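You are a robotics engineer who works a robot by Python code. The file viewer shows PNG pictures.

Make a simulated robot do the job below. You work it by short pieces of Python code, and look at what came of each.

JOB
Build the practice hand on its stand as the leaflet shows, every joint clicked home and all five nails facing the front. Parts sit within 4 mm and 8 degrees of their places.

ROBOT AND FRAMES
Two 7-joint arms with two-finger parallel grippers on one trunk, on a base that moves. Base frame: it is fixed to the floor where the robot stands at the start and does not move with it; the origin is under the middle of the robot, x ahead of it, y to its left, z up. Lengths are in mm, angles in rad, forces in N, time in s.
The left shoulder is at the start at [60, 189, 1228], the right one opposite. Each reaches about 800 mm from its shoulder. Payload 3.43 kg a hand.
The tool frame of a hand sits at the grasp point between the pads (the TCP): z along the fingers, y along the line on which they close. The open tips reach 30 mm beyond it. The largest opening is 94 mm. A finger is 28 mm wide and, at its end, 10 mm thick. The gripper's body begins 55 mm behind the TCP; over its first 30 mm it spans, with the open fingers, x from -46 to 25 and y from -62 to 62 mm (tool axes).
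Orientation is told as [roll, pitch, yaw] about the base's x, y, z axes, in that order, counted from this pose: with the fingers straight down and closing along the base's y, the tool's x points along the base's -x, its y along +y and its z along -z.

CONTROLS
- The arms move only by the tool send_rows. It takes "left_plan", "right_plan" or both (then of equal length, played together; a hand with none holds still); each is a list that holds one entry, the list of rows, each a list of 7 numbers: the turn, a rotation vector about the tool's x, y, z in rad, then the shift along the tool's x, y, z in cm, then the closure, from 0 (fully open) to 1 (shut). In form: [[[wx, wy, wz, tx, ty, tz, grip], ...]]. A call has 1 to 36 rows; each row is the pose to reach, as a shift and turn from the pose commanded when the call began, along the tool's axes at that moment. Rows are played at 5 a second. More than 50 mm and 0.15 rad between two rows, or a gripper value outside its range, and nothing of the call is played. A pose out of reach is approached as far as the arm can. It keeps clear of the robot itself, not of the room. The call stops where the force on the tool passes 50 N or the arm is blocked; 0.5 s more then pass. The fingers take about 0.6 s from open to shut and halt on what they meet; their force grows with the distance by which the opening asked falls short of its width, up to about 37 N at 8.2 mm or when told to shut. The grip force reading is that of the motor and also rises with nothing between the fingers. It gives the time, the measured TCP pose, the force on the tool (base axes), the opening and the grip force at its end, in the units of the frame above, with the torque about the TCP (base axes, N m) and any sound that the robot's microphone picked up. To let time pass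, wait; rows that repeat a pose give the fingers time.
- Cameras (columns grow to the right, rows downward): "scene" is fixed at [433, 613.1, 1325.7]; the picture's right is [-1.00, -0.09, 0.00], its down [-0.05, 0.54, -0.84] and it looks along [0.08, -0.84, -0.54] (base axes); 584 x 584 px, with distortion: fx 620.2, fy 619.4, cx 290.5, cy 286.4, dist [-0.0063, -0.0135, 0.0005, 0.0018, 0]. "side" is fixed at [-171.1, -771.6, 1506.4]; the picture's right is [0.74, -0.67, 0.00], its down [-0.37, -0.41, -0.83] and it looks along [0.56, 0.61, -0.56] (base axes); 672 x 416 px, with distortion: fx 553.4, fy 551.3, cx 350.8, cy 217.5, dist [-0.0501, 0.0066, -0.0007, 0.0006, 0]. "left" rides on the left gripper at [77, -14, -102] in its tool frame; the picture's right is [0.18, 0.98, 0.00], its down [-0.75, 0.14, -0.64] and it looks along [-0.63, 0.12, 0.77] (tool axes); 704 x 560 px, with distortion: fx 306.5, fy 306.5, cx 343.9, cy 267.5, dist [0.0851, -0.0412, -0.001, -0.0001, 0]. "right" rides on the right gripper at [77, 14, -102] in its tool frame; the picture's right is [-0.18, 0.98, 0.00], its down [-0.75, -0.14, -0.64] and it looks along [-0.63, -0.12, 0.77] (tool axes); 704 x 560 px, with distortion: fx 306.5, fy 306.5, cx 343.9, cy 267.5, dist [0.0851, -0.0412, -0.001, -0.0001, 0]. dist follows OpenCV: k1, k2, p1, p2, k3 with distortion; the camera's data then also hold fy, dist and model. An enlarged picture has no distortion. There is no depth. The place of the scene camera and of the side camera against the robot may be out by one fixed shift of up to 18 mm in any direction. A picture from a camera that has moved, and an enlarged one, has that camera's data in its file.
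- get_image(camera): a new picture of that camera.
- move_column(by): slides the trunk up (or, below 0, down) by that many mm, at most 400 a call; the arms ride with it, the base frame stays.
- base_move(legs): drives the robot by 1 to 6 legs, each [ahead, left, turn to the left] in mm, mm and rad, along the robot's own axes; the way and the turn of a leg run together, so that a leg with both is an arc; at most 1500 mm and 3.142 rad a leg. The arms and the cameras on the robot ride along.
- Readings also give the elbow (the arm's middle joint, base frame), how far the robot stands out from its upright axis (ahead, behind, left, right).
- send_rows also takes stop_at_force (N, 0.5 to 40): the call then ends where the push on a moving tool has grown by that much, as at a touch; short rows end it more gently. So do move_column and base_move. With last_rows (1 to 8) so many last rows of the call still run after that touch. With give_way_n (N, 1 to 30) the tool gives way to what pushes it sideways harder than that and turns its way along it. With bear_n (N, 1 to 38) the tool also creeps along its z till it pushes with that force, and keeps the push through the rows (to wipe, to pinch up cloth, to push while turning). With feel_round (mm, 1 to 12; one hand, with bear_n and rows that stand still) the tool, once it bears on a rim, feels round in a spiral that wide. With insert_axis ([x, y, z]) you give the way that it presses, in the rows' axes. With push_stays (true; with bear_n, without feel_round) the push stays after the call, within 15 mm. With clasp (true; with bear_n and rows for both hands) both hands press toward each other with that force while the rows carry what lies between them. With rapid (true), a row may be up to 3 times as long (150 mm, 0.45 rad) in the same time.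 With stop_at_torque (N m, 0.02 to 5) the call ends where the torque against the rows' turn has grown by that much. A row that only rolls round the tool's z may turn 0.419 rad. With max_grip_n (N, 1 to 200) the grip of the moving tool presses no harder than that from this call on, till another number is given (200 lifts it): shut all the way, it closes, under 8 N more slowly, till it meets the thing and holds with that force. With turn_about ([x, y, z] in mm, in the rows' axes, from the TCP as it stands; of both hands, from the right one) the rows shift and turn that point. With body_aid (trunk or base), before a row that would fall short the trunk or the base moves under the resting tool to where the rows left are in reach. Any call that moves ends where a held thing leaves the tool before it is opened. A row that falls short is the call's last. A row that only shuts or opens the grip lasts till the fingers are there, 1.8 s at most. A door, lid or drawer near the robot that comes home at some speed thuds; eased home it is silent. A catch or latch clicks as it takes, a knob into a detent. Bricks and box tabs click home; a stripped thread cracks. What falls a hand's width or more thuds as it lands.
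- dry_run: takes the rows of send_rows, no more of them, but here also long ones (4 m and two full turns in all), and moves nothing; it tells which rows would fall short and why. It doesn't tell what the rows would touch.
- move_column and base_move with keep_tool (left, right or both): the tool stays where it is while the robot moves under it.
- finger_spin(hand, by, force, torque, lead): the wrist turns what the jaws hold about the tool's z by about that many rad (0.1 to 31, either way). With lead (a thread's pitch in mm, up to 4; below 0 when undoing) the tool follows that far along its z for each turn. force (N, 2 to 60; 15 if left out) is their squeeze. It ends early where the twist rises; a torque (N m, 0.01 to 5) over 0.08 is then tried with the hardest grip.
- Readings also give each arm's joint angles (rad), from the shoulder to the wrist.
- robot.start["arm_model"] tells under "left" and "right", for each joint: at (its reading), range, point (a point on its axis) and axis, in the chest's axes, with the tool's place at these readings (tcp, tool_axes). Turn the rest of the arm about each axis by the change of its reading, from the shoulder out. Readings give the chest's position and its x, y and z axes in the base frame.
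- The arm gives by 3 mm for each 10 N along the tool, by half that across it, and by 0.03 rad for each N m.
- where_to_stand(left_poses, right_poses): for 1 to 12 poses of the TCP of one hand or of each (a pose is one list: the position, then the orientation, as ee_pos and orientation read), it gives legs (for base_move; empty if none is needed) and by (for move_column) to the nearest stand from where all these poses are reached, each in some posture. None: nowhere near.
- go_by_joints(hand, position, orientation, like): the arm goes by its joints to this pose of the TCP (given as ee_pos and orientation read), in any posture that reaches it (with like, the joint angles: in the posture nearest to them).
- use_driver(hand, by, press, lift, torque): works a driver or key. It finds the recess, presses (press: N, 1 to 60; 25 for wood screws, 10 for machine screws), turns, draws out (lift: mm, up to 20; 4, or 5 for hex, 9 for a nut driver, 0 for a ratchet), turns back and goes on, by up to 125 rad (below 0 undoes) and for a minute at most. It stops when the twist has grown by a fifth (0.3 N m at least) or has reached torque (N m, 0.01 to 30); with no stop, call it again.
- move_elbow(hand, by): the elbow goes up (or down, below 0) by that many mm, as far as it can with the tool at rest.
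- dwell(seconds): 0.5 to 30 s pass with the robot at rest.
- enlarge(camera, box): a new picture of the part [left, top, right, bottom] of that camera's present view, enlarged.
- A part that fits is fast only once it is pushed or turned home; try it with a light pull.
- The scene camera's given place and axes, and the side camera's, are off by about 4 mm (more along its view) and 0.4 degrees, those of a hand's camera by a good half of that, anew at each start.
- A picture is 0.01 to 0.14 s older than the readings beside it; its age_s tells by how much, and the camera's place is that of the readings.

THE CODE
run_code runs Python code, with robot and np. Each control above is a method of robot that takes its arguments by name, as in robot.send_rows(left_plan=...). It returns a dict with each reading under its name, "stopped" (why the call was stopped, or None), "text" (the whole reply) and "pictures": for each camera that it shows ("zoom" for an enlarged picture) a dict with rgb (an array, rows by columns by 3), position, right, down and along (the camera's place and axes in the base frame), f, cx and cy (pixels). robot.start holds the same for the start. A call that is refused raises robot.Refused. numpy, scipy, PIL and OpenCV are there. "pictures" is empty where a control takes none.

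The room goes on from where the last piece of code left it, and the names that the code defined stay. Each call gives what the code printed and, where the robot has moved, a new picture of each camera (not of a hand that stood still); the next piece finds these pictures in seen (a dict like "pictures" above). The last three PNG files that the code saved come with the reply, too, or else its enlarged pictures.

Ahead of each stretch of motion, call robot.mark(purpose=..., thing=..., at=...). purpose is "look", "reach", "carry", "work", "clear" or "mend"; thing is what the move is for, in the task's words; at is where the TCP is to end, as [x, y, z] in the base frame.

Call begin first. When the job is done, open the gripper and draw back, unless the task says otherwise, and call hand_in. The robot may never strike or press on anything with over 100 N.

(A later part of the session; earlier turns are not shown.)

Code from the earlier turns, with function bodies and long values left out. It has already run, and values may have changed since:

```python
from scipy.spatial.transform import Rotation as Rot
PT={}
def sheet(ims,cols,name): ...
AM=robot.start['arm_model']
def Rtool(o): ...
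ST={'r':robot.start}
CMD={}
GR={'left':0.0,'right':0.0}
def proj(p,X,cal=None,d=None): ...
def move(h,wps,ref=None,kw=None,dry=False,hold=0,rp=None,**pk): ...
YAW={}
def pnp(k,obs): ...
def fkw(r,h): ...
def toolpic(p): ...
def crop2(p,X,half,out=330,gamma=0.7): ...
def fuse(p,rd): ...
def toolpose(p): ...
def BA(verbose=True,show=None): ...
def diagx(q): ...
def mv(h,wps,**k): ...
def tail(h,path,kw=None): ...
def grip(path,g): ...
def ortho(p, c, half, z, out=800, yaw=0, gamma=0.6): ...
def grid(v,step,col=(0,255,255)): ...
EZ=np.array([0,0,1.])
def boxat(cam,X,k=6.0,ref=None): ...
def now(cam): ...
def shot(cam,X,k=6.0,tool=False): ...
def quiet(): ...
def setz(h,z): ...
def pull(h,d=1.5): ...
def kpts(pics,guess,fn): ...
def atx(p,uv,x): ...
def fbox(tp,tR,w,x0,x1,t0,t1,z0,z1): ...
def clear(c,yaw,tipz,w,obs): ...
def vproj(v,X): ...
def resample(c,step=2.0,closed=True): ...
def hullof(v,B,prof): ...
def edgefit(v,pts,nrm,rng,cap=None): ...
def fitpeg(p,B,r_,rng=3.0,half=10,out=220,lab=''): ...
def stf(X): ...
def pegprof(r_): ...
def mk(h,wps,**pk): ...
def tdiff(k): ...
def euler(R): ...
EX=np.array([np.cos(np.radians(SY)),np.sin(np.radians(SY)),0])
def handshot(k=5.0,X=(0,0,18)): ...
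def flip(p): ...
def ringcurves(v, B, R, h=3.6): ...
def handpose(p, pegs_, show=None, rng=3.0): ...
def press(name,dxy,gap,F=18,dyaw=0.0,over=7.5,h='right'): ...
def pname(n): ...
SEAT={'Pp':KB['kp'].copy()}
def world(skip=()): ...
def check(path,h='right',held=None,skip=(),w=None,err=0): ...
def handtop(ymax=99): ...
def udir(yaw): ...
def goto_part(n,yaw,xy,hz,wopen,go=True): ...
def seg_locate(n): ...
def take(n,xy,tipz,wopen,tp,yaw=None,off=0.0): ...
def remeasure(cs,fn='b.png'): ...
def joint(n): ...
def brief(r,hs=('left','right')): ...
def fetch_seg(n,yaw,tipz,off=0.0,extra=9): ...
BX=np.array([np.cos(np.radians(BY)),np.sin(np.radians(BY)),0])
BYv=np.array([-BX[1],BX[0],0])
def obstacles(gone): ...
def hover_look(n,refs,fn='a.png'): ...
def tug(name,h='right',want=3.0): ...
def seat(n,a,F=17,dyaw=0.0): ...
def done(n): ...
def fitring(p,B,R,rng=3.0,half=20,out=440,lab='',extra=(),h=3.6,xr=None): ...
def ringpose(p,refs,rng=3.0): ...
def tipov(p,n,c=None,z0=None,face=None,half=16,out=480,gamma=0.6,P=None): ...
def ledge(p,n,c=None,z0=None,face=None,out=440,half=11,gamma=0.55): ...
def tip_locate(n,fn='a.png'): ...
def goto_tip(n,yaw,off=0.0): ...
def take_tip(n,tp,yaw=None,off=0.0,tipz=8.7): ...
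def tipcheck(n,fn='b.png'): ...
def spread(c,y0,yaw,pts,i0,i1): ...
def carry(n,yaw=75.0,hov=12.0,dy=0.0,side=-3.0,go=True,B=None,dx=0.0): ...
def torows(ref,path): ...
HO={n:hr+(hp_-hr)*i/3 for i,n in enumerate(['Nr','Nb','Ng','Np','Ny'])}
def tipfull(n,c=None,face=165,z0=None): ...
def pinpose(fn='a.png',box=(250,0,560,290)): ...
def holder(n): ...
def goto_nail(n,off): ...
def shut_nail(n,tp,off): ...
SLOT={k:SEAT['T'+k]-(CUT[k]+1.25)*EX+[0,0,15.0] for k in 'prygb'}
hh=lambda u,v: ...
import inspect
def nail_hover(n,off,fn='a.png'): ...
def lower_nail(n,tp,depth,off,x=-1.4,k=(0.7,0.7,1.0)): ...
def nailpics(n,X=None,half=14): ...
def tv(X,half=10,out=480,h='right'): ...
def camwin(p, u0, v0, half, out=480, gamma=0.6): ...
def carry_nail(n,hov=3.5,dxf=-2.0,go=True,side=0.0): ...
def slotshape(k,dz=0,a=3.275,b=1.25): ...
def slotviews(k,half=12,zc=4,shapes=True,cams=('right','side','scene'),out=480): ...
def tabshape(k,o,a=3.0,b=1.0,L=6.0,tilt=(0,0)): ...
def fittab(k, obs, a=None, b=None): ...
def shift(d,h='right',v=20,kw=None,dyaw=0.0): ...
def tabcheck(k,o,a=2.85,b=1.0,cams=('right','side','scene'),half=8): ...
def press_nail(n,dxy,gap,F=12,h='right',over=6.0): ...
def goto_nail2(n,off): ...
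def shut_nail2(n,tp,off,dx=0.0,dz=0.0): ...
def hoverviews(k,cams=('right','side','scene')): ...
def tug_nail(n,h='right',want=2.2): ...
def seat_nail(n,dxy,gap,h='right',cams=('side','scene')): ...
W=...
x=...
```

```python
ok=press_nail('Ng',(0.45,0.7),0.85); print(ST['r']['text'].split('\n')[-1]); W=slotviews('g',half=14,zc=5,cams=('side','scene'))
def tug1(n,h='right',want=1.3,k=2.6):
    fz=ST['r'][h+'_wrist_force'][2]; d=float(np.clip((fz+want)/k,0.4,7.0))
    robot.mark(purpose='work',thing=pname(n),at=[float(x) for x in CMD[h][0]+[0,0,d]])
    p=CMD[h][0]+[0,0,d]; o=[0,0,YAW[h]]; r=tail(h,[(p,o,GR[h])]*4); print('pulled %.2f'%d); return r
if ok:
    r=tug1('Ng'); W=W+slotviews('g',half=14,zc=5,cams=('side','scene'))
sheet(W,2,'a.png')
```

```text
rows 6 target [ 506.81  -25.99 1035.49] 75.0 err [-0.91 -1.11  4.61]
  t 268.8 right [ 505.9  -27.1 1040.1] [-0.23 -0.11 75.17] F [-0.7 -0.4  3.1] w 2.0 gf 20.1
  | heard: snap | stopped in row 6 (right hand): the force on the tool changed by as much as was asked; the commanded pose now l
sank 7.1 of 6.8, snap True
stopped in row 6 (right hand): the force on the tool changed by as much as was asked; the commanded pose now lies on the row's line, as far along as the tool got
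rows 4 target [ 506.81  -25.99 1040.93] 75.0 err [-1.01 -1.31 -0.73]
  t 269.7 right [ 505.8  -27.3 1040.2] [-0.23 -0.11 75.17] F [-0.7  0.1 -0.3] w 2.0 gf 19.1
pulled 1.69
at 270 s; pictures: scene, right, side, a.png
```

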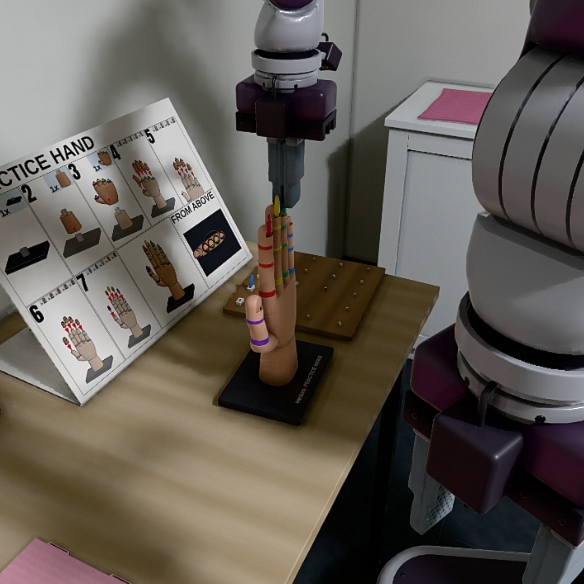

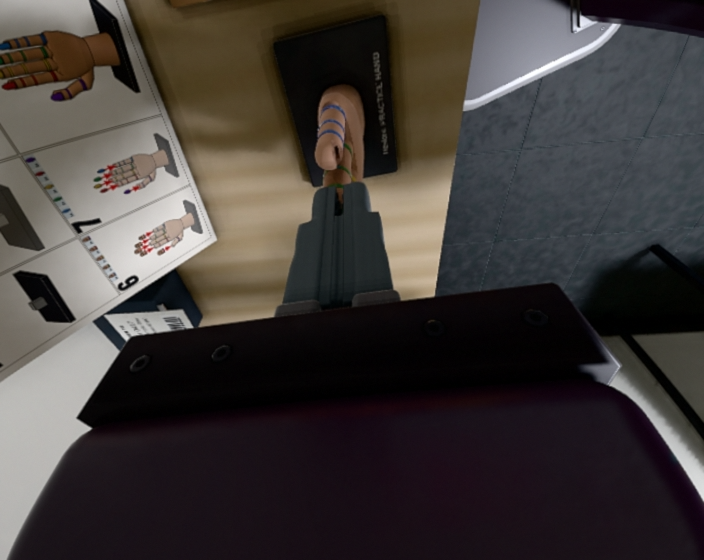

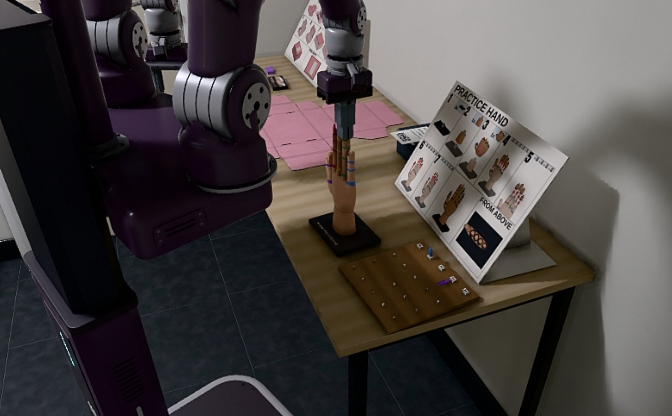

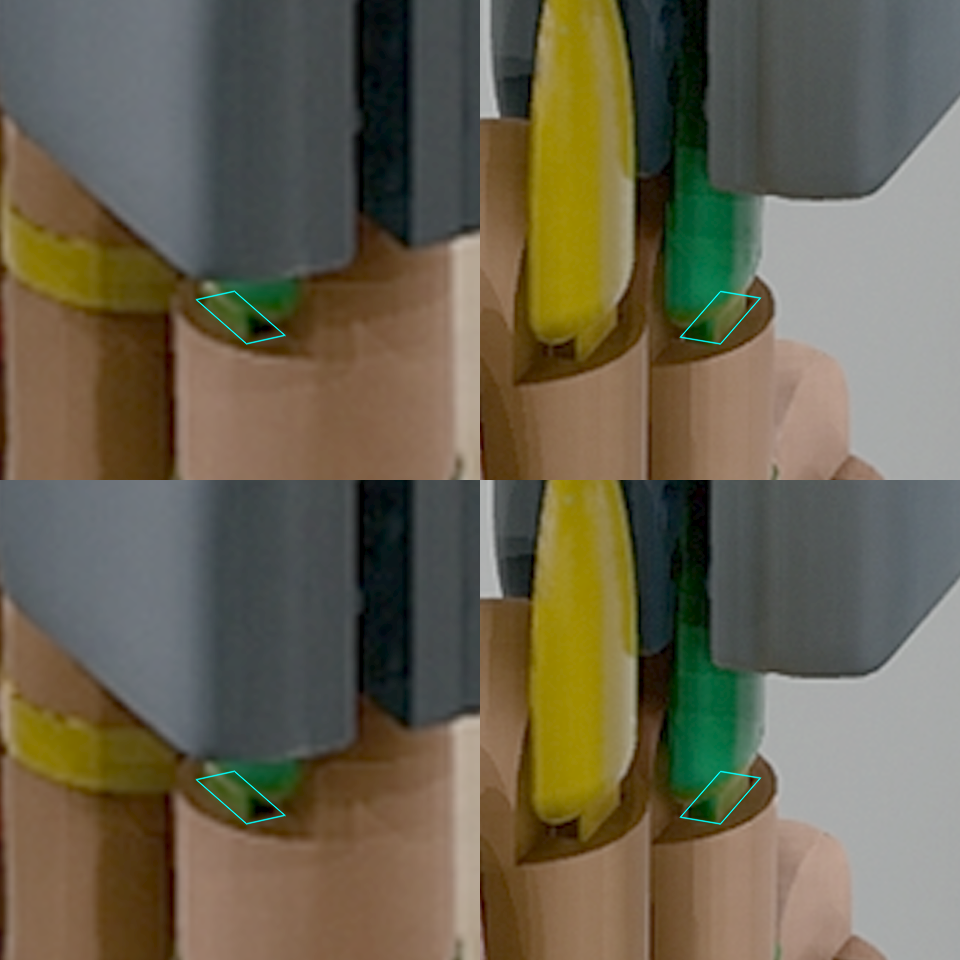

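```python
p=CMD['right'][0]+[0,0,0.25]; robot.mark(purpose='work',thing=pname('Ng'),at=[float(x) for x in p])
r=tail('right',[(p,[0,0,75.0],1.0)]*4)
W=W[2:]+slotviews('g',half=14,zc=5,cams=('side','scene')); sheet(W,2,'a.png')
```

```text
rows 4 target [ 506.81  -25.99 1041.18] 75.0 err [-1.01 -1.31 -0.98]
  t 270.6 right [ 505.8  -27.3 1040.2] [-0.23 -0.11 75.17] F [-0.6  0.  -1.6] w 2.0 gf 19.3
at 271 s; pictures: scene, side, a.png
```

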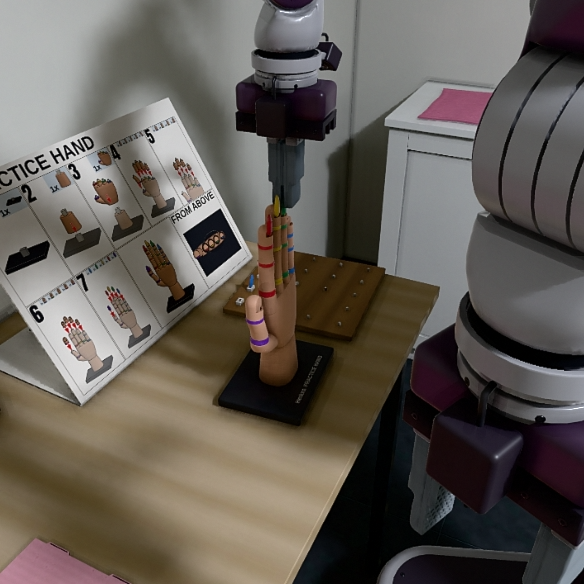

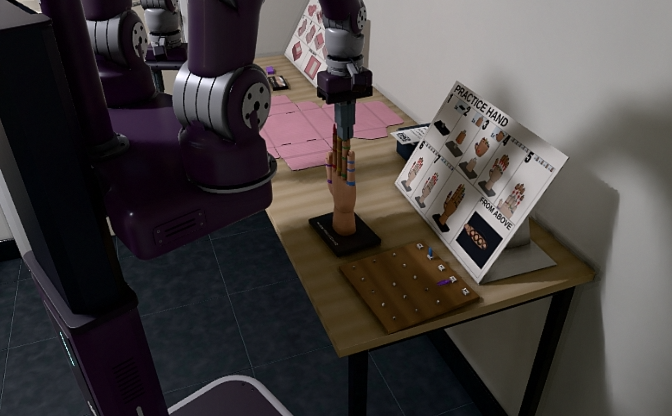

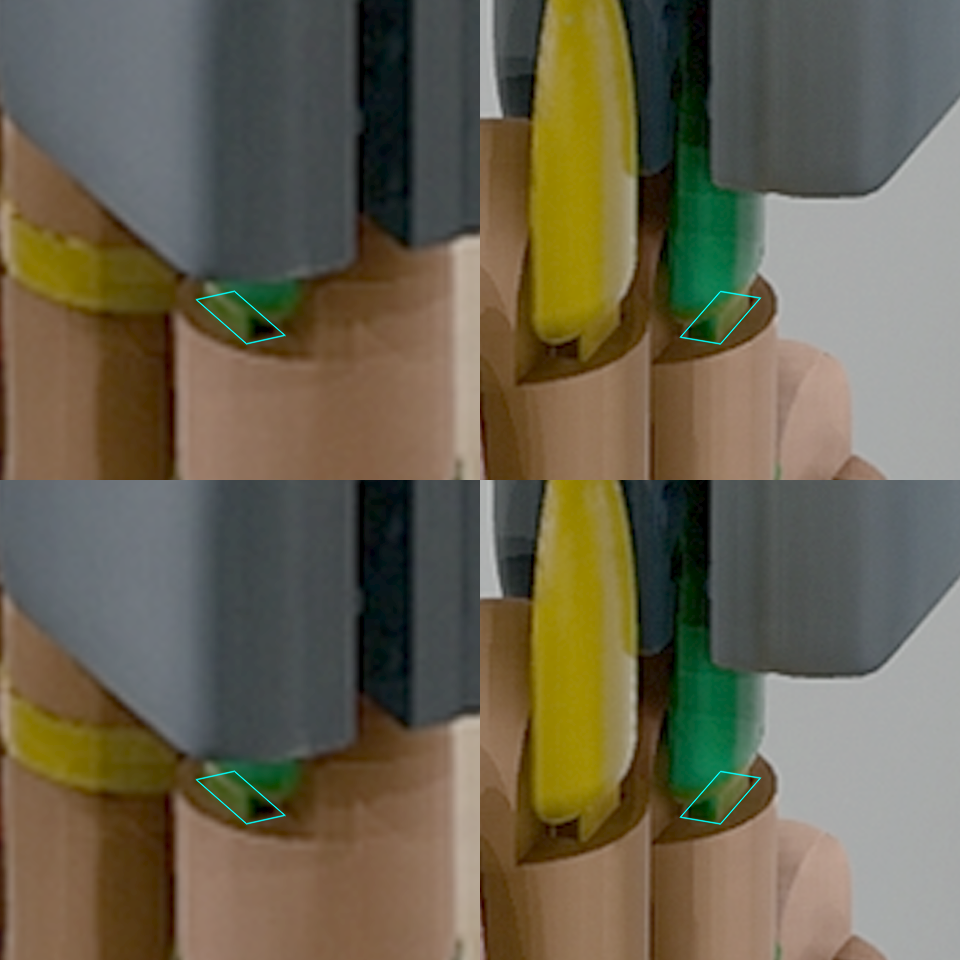

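```python
SEAT['Ng']=SLOT['g']+[0,0,1.0]-0.7*EX
src=inspect.getsource(goto_part).replace("c=CMD['right'][0].copy(); w0","cold=CMD['right']; c=CMD['right'][0]-[0,0,0.4]; CMD['right']=(c,cold[1]); w0").replace("torows(CMD['right'],[(c,[0,0,y0],G(w0))])","torows(cold,[(c,[0,0,y0],G(w0))]*2)").replace("print('NOT RUN',m,txt); return False","print('NOT RUN',m,txt); CMD['right']=cold; return False")
exec(src); GOTO_SRC=src
tp=goto_nail2('Nb',-6.0)
W=slotviews('g',half=36,zc=0,cams=('side','scene'),shapes=False); sheet(W,2,'b.png')
```

```text
clearance {'tip': (3.1, 'Ng', 0), 'fing': (10.6, 'Ny', 0), 'body': (36.8, 'Ng', 5), 'cam': (98.0, 'Ng', 0)}
rows 13 target [ 578.04 -216.34  836.34] 74.1 err [-0.44 -1.16  0.86]
  t 275.1 right [ 577.6 -217.5  837.2] [-0.23 -0.17 74.37] F [-0.2  0.1 -0.2] w 16.9 gf 0.1
['pinH', 'pinPg', 'pinPr'] res 1.17 tool-cmd [-0.24 -1.56  0.68] [-0.25 -0.14 74.29]
tool rel holder [-1.62 -7.56 61.24]
at 275 s; pictures: scene, right, side, a.png, b.png
```

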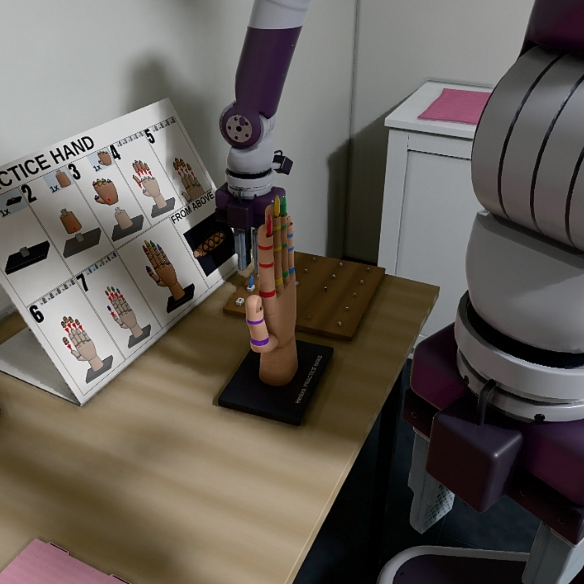

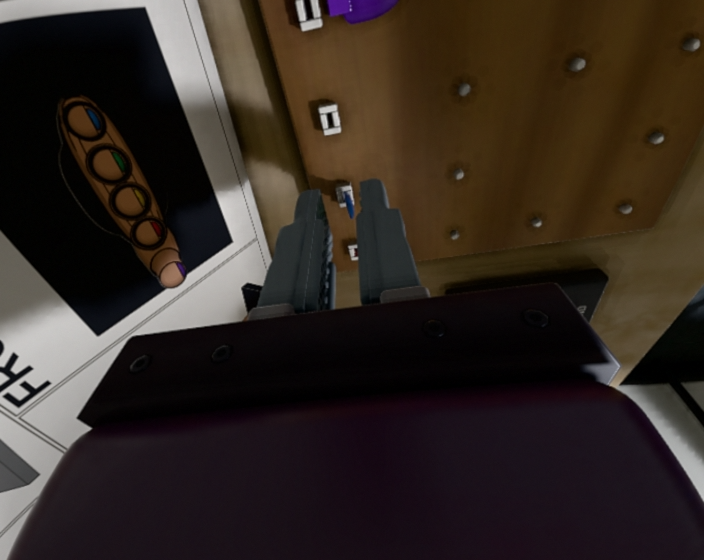

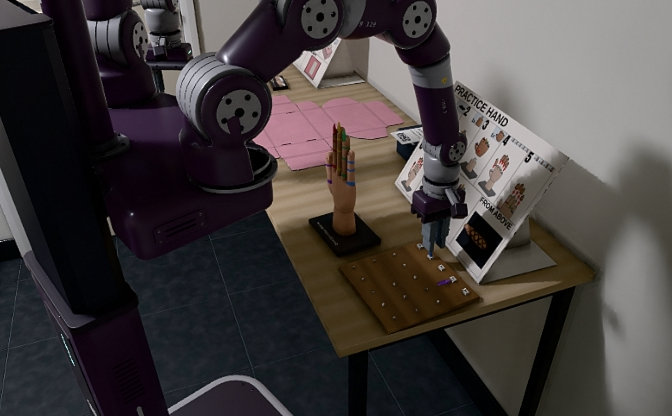

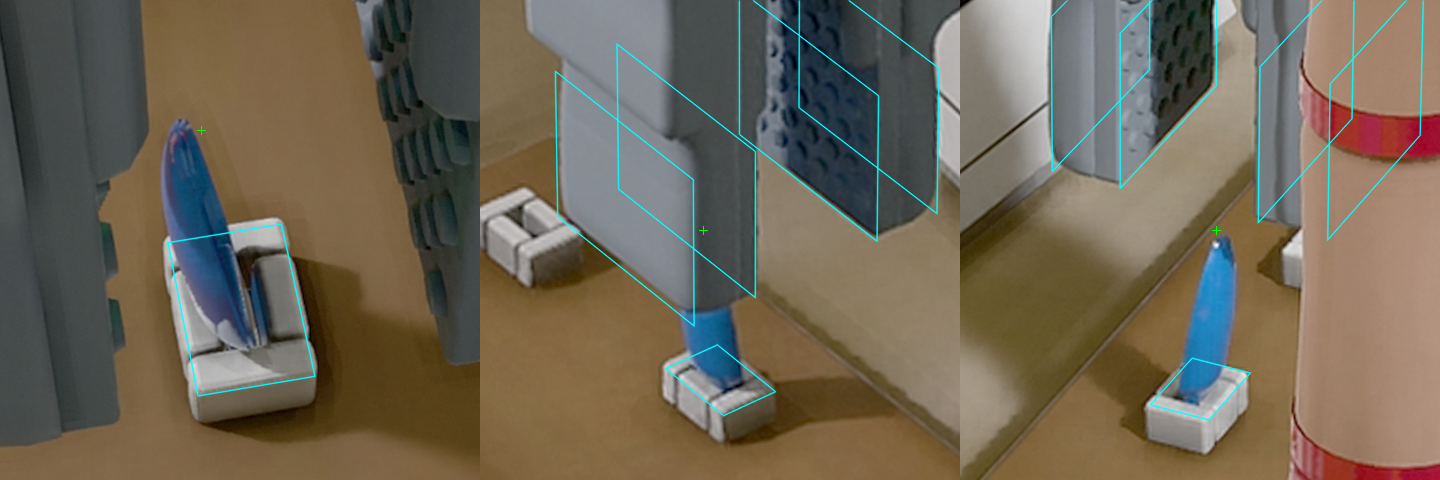

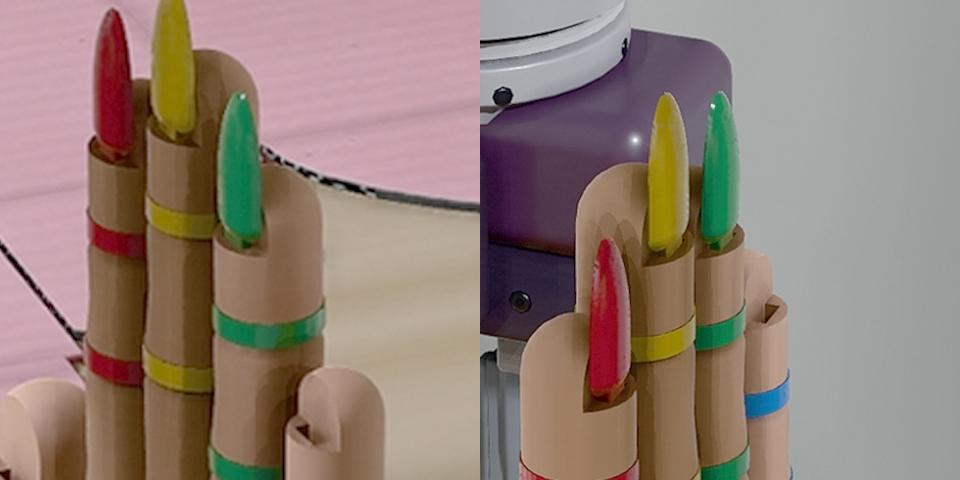

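```python
tp=lower_nail('Nb',tp,12.7,-6.0,x=-1.3); print(tp)
```

```text
rows 3 target [ 578.14 -216.37  817.64] 74.1 err [ 1.86 -1.33 -0.54]
  t 276.1 right [ 580.  -217.7  817.1] [-0.11 -0.06 74.37] F [-0.2  0.5  0.2] w 14.9 gf 0.0
['pinH', 'pinPg', 'pinPr'] res 1.15 tool-cmd [ 0.88  0.14 -0.33] [-0.12 -0.09 74.27]
tool rel holder [-0.42 -5.85 41.53]
depth 13.03
[ 579.03 -216.46  817.31]
at 276 s; pictures: scene, right, side, a.png
```

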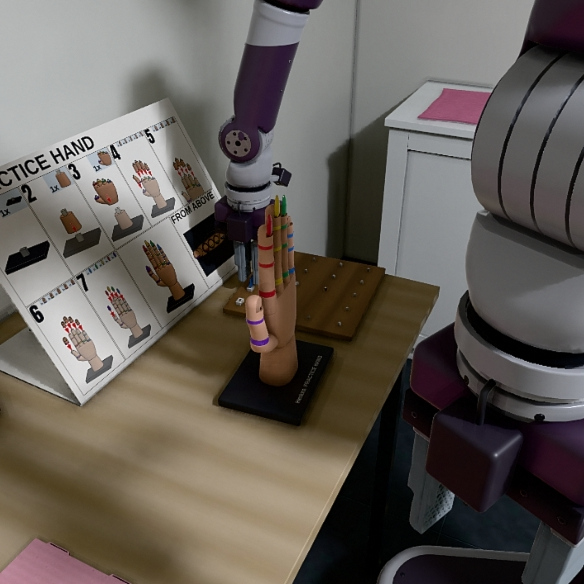

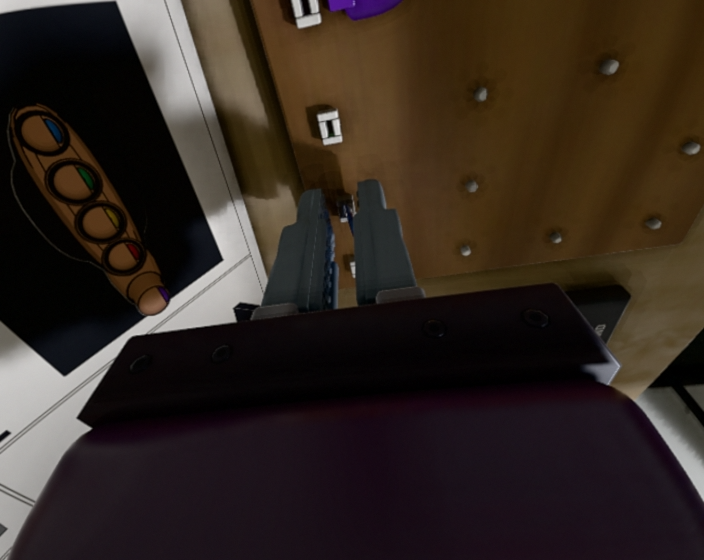

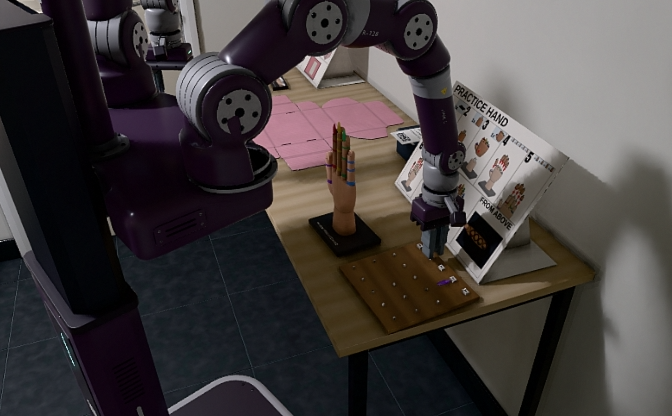

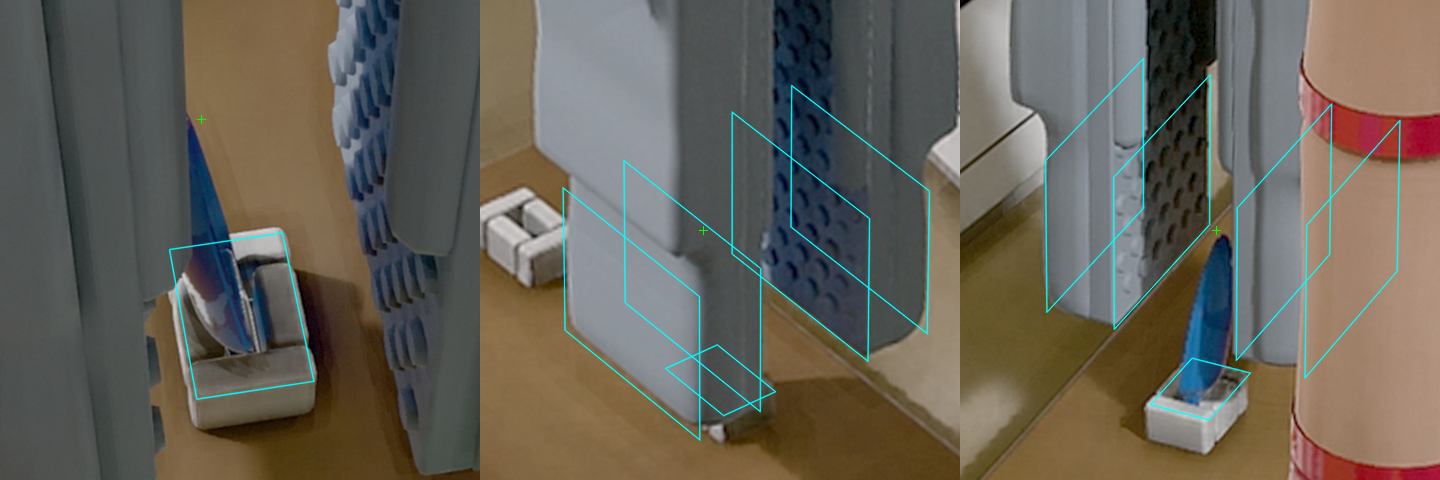

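```python
if shut_nail2('Nb',tp+[0,0,0.3],-5.9,dx=-0.9,dz=0.0):
    if carry_nail('Nb',hov=3.6,dxf=-1.2,side=-3.0): W=hoverviews('b',('side','scene'))
```

```text
rows 2 target [ 577.27 -216.12  817.64] 74.1 err [ 0.43 -0.28  1.36]
  t 277.3 right [ 577.7 -216.4  819. ] [-0.23 -0.06 74.37] F [ 1.2 -0.3  0.2] w 1.6 gf 36.8
clearance {'tip': (5.2, 'Tg', 14), 'fing': (6.9, 'Ng', 14), 'body': (46.8, 'Ng', 8), 'cam': (87.4, 'Np', 0)}
clearance {'tip': (14.3, 'Ng', 11), 'fing': (29.0, 'Ng', 11), 'body': (46.8, 'Ng', 8), 'cam': (87.4, 'Np', 0), 'held': (15.1, 'Tg', 11)}
rows 15 target [ 498.27  -48.33 1024.77] 75.0 err [-1.07  0.63  1.33]
  t 280.7 right [ 497.2  -47.7 1026.1] [-0.23  0.11 75.11] F [-1.4 -0.3 -0.8] w 2.1 gf 19.3
at 281 s; pictures: scene, right, side, a.png
```

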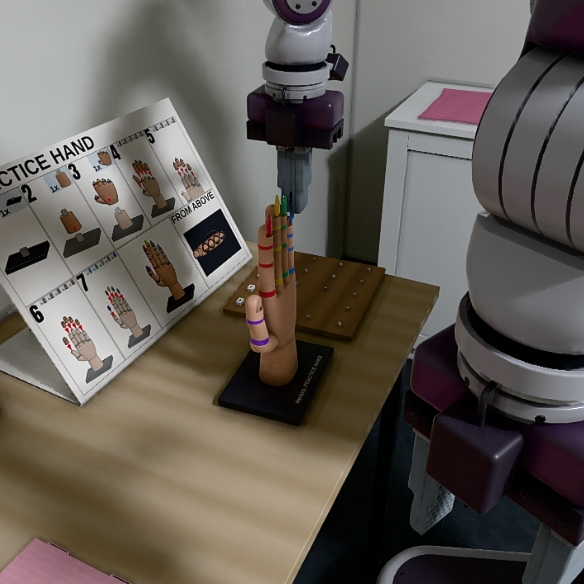

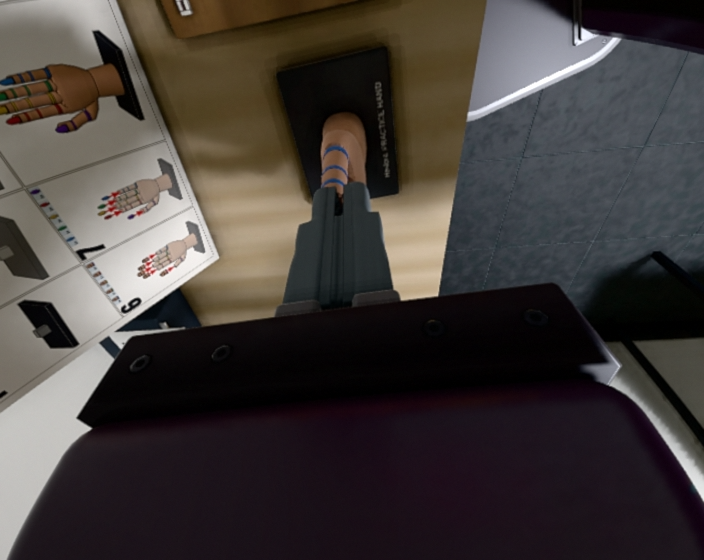

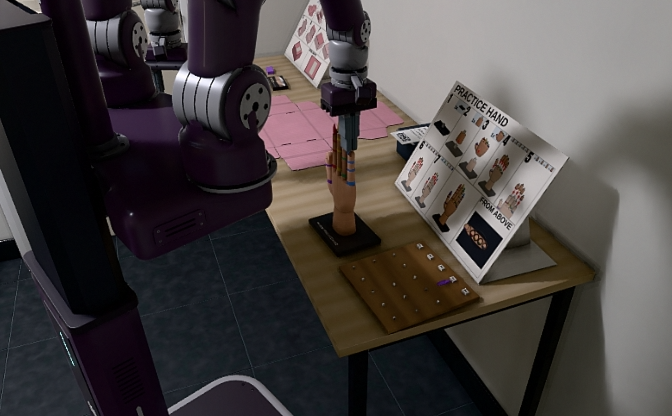

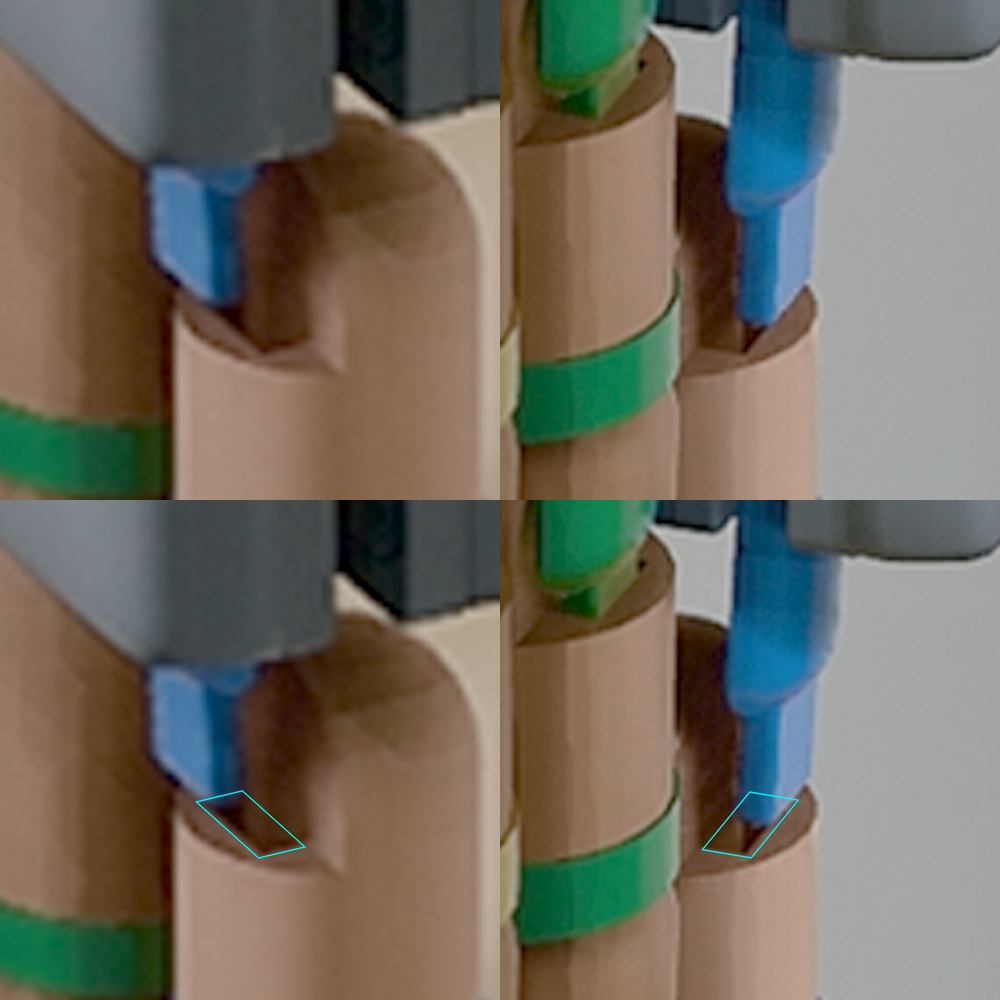

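```python
x=fittab('b',[(W[0],(154,260),-1,1),(W[0],(208,307),-1,-1),(W[0],(242,300),1,-1),(W[1],(273,327),-1,1),(W[1],(312,280),-1,-1),(W[1],(237,319),1,1)])
if x[2]>0.7:
    shift([-x[0]+0.05,-x[1],1.4-x[2]],v=12); Z=tabcheck('b',[0,0,1.4],cams=('side','scene'))
```

```text
tab [-1.91  1.49  2.26  2.73  0.93] res [ 0.16 -0.07  0.06 -0.08  0.08 -0.14  0.11  0.09  0.12  0.03  0.08  0.18]
rows 2 target [ 499.78  -50.28 1023.91] 75.0 err [ 0.22  0.98 -0.61]
  t 282.2 right [ 500.   -49.3 1023.3] [-0.23  0.11 75.11] F [-0.2  0.9  0. ] w 2.1 gf 19.7
at 282 s; pictures: scene, side, a.png
```

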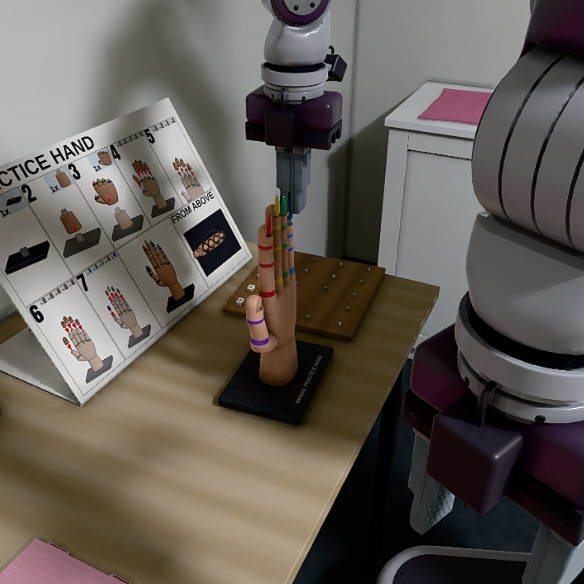

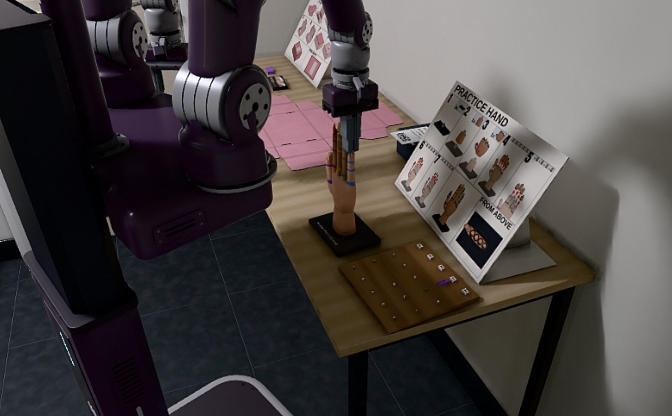

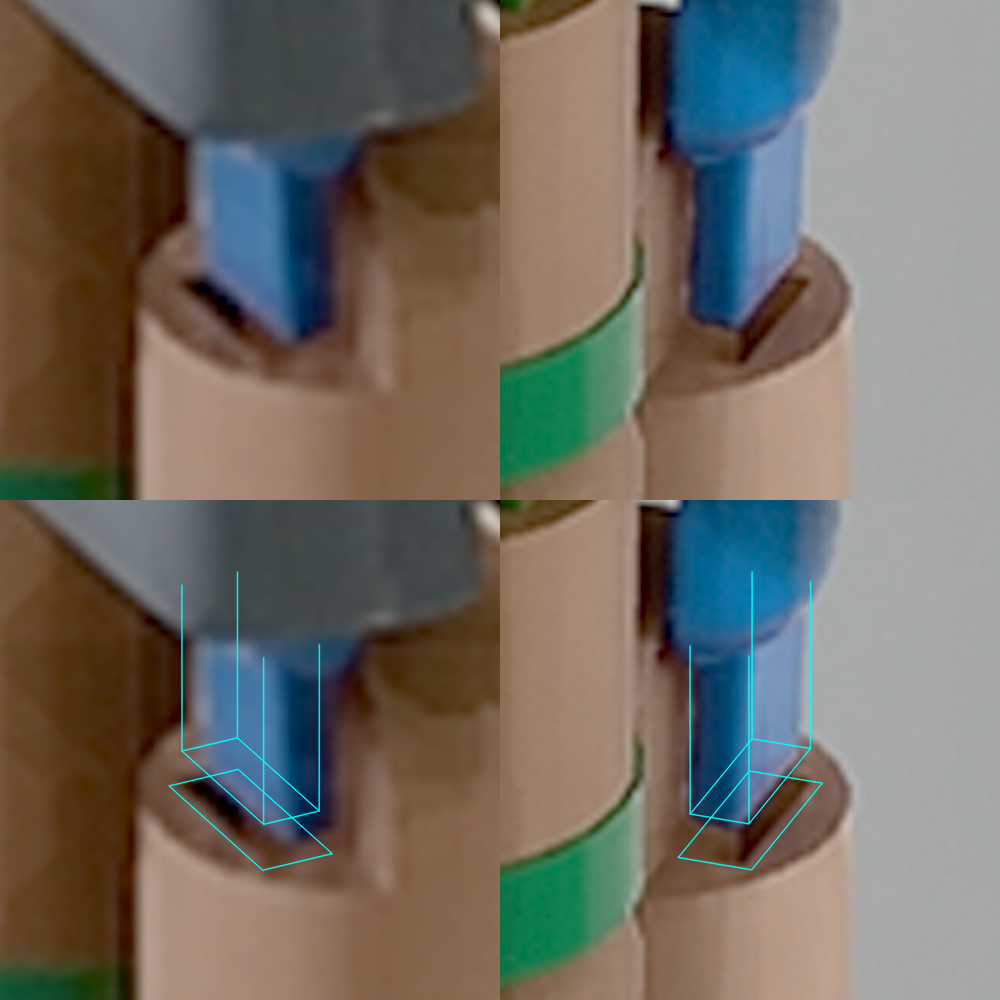

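```python
ok=press_nail('Nb',(-0.35,0.75),1.2); W=slotviews('b',half=14,zc=5,cams=('side','scene'))
if ok:
    r=tug1('Nb',want=1.6); W=W+slotviews('b',half=14,zc=5,cams=('side','scene'))
sheet(W,2,'a.png')
```

```text
rows 6 target [ 499.63  -49.46 1012.71] 75.0 err [-0.13  0.46  5.49]
  t 284.3 right [ 499.5  -49.  1018.2] [-0.23  0.11 75.11] F [-0.1 -0.2  2.6] w 2.1 gf 19.7
  | heard: snap | stopped in row 6 (right hand): the force on the tool changed by as much as was asked; the commanded pose now l
sank 5.1 of 7.2, snap True
rows 4 target [ 499.63  -49.46 1020.43] 75.0 err [-0.13  0.86 -2.03]
  t 285.1 right [ 499.5  -48.6 1018.4] [-0.23  0.23 75.11] F [-0.7 -0.7 -2.9] w 2.1 gf 19.8
pulled 1.62
at 285 s; pictures: scene, right, side, a.png
```

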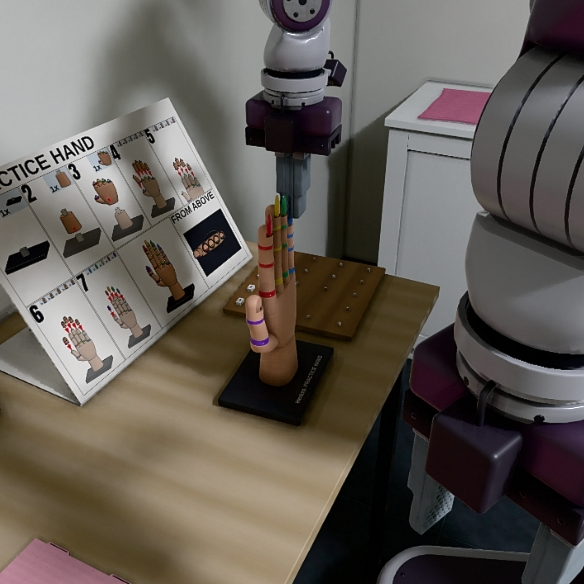

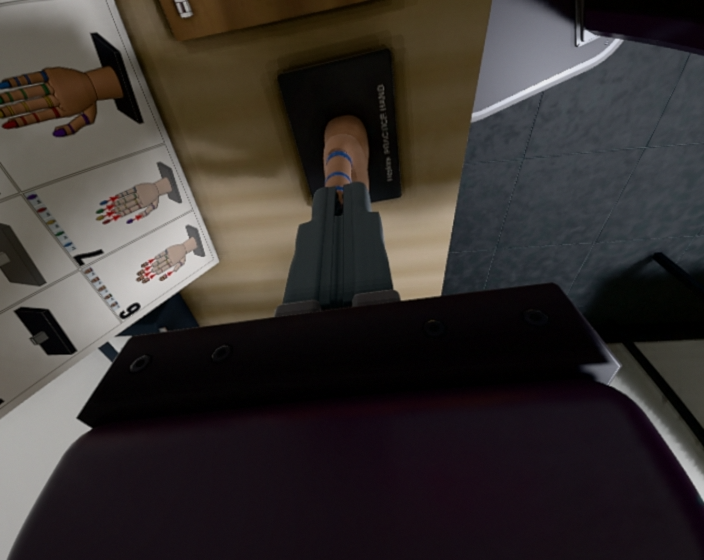

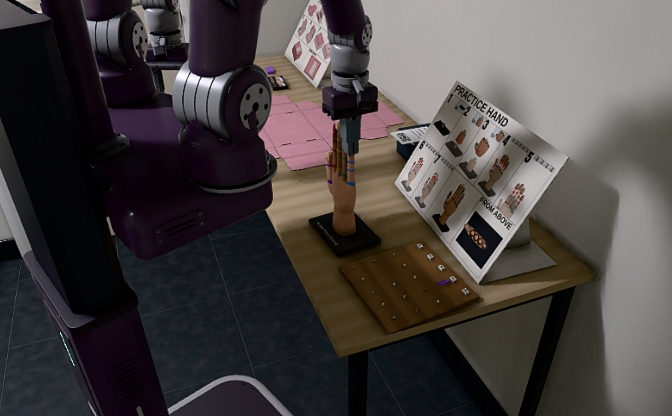

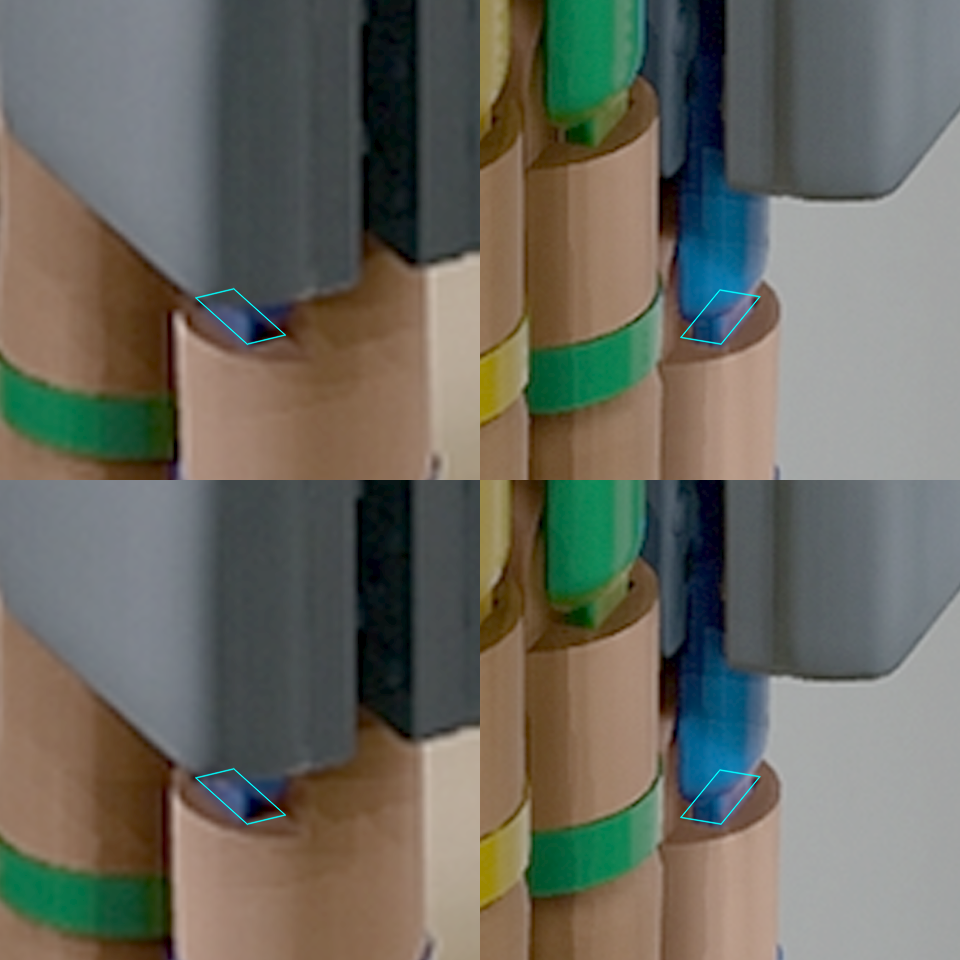

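```python
SEAT['Nb']=SLOT['b']+[0,0,1.0]-0.7*EX
for h in('left','right'): print(h,np.array(AM[h]['range']).T, AM[h]['at']); print(np.array(AM[h]['point']),AM[h]['tcp'])
print({k:np.round((v-HO['Np'])@np.array([BX,BYv,EZ]).T,1) for k,v in PT.items() if k.startswith('pin')})
def rowsR(ref,poses):
    p0,R=ref; rows=[]; prev=np.zeros(3)
    for p,Rt,g in poses:
        w=Rot.from_matrix(R.T@Rt).as_rotvec(); nw=np.linalg.norm(w)
        if nw>1e-6:
            w2=w*(1-2*np.pi/nw)
            if np.linalg.norm(w2-prev)<np.linalg.norm(w-prev): w=w2
        prev=w; rows.append([*map(float,w),*map(float,R.T@(np.asarray(p)-p0)/10),float(g)])
    return rows
def handover(N,psi,tilt,depth=11.0):
    # N: nail tip; returns right and left TCP poses
    RR=Rtool([0,0,np.radians(psi)]); RR=Rot.from_rotvec(RR[:,1]*np.radians(tilt)*(1)).as_matrix()@RR
    pR=N-RR@np.array([27.8,0,27.5]); RL=np.array([-RR[:,1],RR[:,2],-RR[:,0]]).T; pL=N+RL[:,2]*(depth-30.2)
    return pR,RR,pL,RL
for psi in(-30,-45,-60,-75):
  for tilt in(0,20):
    pR,RR,pL,RL=handover(np.array([485,-225,870.]),psi,tilt)
    if tilt and RL[2,2]>0: print('sign')
    Rm=CMD['right'][1]
    rr=rowsR(CMD['right'],[(CMD['right'][0]+[0,0,70],Rm,0.85),(pR+[0,0,80],RR,0.87),(pR,RR,0.87),(pR,RR,0.87),(pR,RR,0.87)])
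    mid=np.array([370,80,1000.]); Rmid=Rot.from_rotvec(Rot.from_matrix(RL@CMD['left'][1].T).as_rotvec()*0.5).as_matrix()@CMD['left'][1]
    ll=rowsR(CMD['left'],[(CMD['left'][0],CMD['left'][1],0.9),(mid,Rmid,0.9),(pL-50*RL[:,2],RL,0.9),(pL-15*RL[:,2],RL,0.9),(pL,RL,0.9)])
    print(psi,tilt,RL[:,2],robot.dry_run(left_plan=[ll],right_plan=[rr])['text'])
```

```text
left [[-2.25 -0.31 -0.45  0.03 -2.86 -2.01 -3.  ]
 [ 2.25  2.71  1.66  2.57  2.86  0.96  3.  ]] [-0.3276, 0.3728, 0.3721, 1.82771, -0.00017, 0.5688, 0.32777]
[[ 58.6 189.5 -99.6]
 [ 58.5 189.5   0.4]
 [113.1 171.  148.3]
 [239.  128.2 241.7]
 [310.9 103.8 187.5]
 [404.9  71.8  32.7]
 [405.   71.8 -37.3]] [405.2, 71.7, -172.3]
right [[-2.25 -0.31 -0.45  0.03 -2.86 -2.01 -3.  ]
 [ 2.25  2.71  1.66  2.57  2.86  0.96  3.  ]] [0.31503, -0.00244, 0.69674, 2.05111, 0.00017, 0.39602, -0.31521]
[[  58.6 -188.2  -99.4]
 [  58.5 -188.1    0.6]
 [  57.9 -187.9  159.3]
 [ 179.7 -227.6  259.3]
 [ 242.  -247.9  193. ]
 [ 309.7 -270.    23.4]
 [ 309.8 -270.   -46.6]] [310.0, -270.1, -181.6]
{'pinA': array([-160. ,  -40.7,   -2.4]), 'pinB': array([-159.9,    0.3,   -2.5]), 'pinC': array([-159.8,   41.2,   -2.5]), 'pinD': array([-159.9,   82.3,   -2.2]), 'pinE': array([-112. ,  -40.8,   -2.3]), 'pinF': array([-112. ,    0.3,   -2.2]), 'pinG': array([-63.8,   0.3,  -2.5]), 'pinH': array([-63.8, 123.3,  -2.7]), 'pinI': array([-63.9, -40.6,  -2.4]), 'pinPg': array([-64. ,  41.2,  -2.5]), 'pinPr': array([-63.9,  82.2,  -2.5]), 'pinPp': array([-111.9,   41.2,   -2.5])}
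-30 0 [ 0.87 -0.5  -0.  ] left hand would fall short: row 2, 3, 4, 5 (row 2: the arm would meet the robot's body; short by 203.0 mm and 0.524 rad; the last pose is in reach with the trunk moved by -300.0 mm; with body_aid the robot looks for a place from which the rows are in reach)
-30 20 [ 0.81 -0.47 -0.34] left hand would fall short: row 2, 3, 4, 5 (row 2: the arm would meet the robot's body; short by 167.0 mm and 0.332 rad; the last pose is in reach with the trunk moved by -200.0 mm; with body_aid the robot looks for a place from which the rows are in reach)
-45 0 [ 0.71 -0.71 -0.  ] left hand would fall short: row 2, 3, 4, 5 (row 2: the arm would meet the robot's body; short by 194.0 mm and 0.489 rad; the last pose is in reach with the trunk moved by -50.0 mm; with body_aid the robot looks for a place from which the rows are in reach)
-45 20 [ 0.66 -0.66 -0.34] left hand would fall short: row 2, 3, 4, 5 (row 2: the arm would meet the robot's body; short by 167.0 mm and 0.314 rad; another posture of the arm reaches the last pose; with body_aid the robot looks for a place from which the rows are in reach)
-60 0 [ 0.5  -0.87 -0.  ] left hand would fall short: row 2, 3, 4, 5 (row 2: the arm would meet the robot's body; short by 184.0 mm and 0.471 rad; another posture of the arm reaches the last pose; with body_aid the robot looks for a place from which the rows are in reach)
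-60 20 [ 0.47 -0.81 -0.34] left hand would fall short: row 2, 3, 4, 5 (row 2: the arm would meet the robot's body; short by 162.0 mm and 0.332 rad; another posture of the arm reaches the last pose; with body_aid the robot looks for a place from which the rows are in reach)
-75 0 [ 0.26 -0.97 -0.  ] left hand would fall short: row 2, 3, 4, 5 (row 2: the arm would meet the robot's body; short by 170.0 mm and 0.436 rad; another posture of the arm reaches the last pose; with body_aid the robot looks for a place from which the rows are in reach)
-75 20 [ 0.24 -0.91 -0.34] left hand would fall short: row 2, 3, 4, 5 (row 2: the arm would meet the robot's body; short by 154.0 mm and 0.332 rad; another posture of the arm reaches the last pose; with body_aid the robot looks for a place from which the rows are in reach)
at 285 s; pictures: scene, side
```

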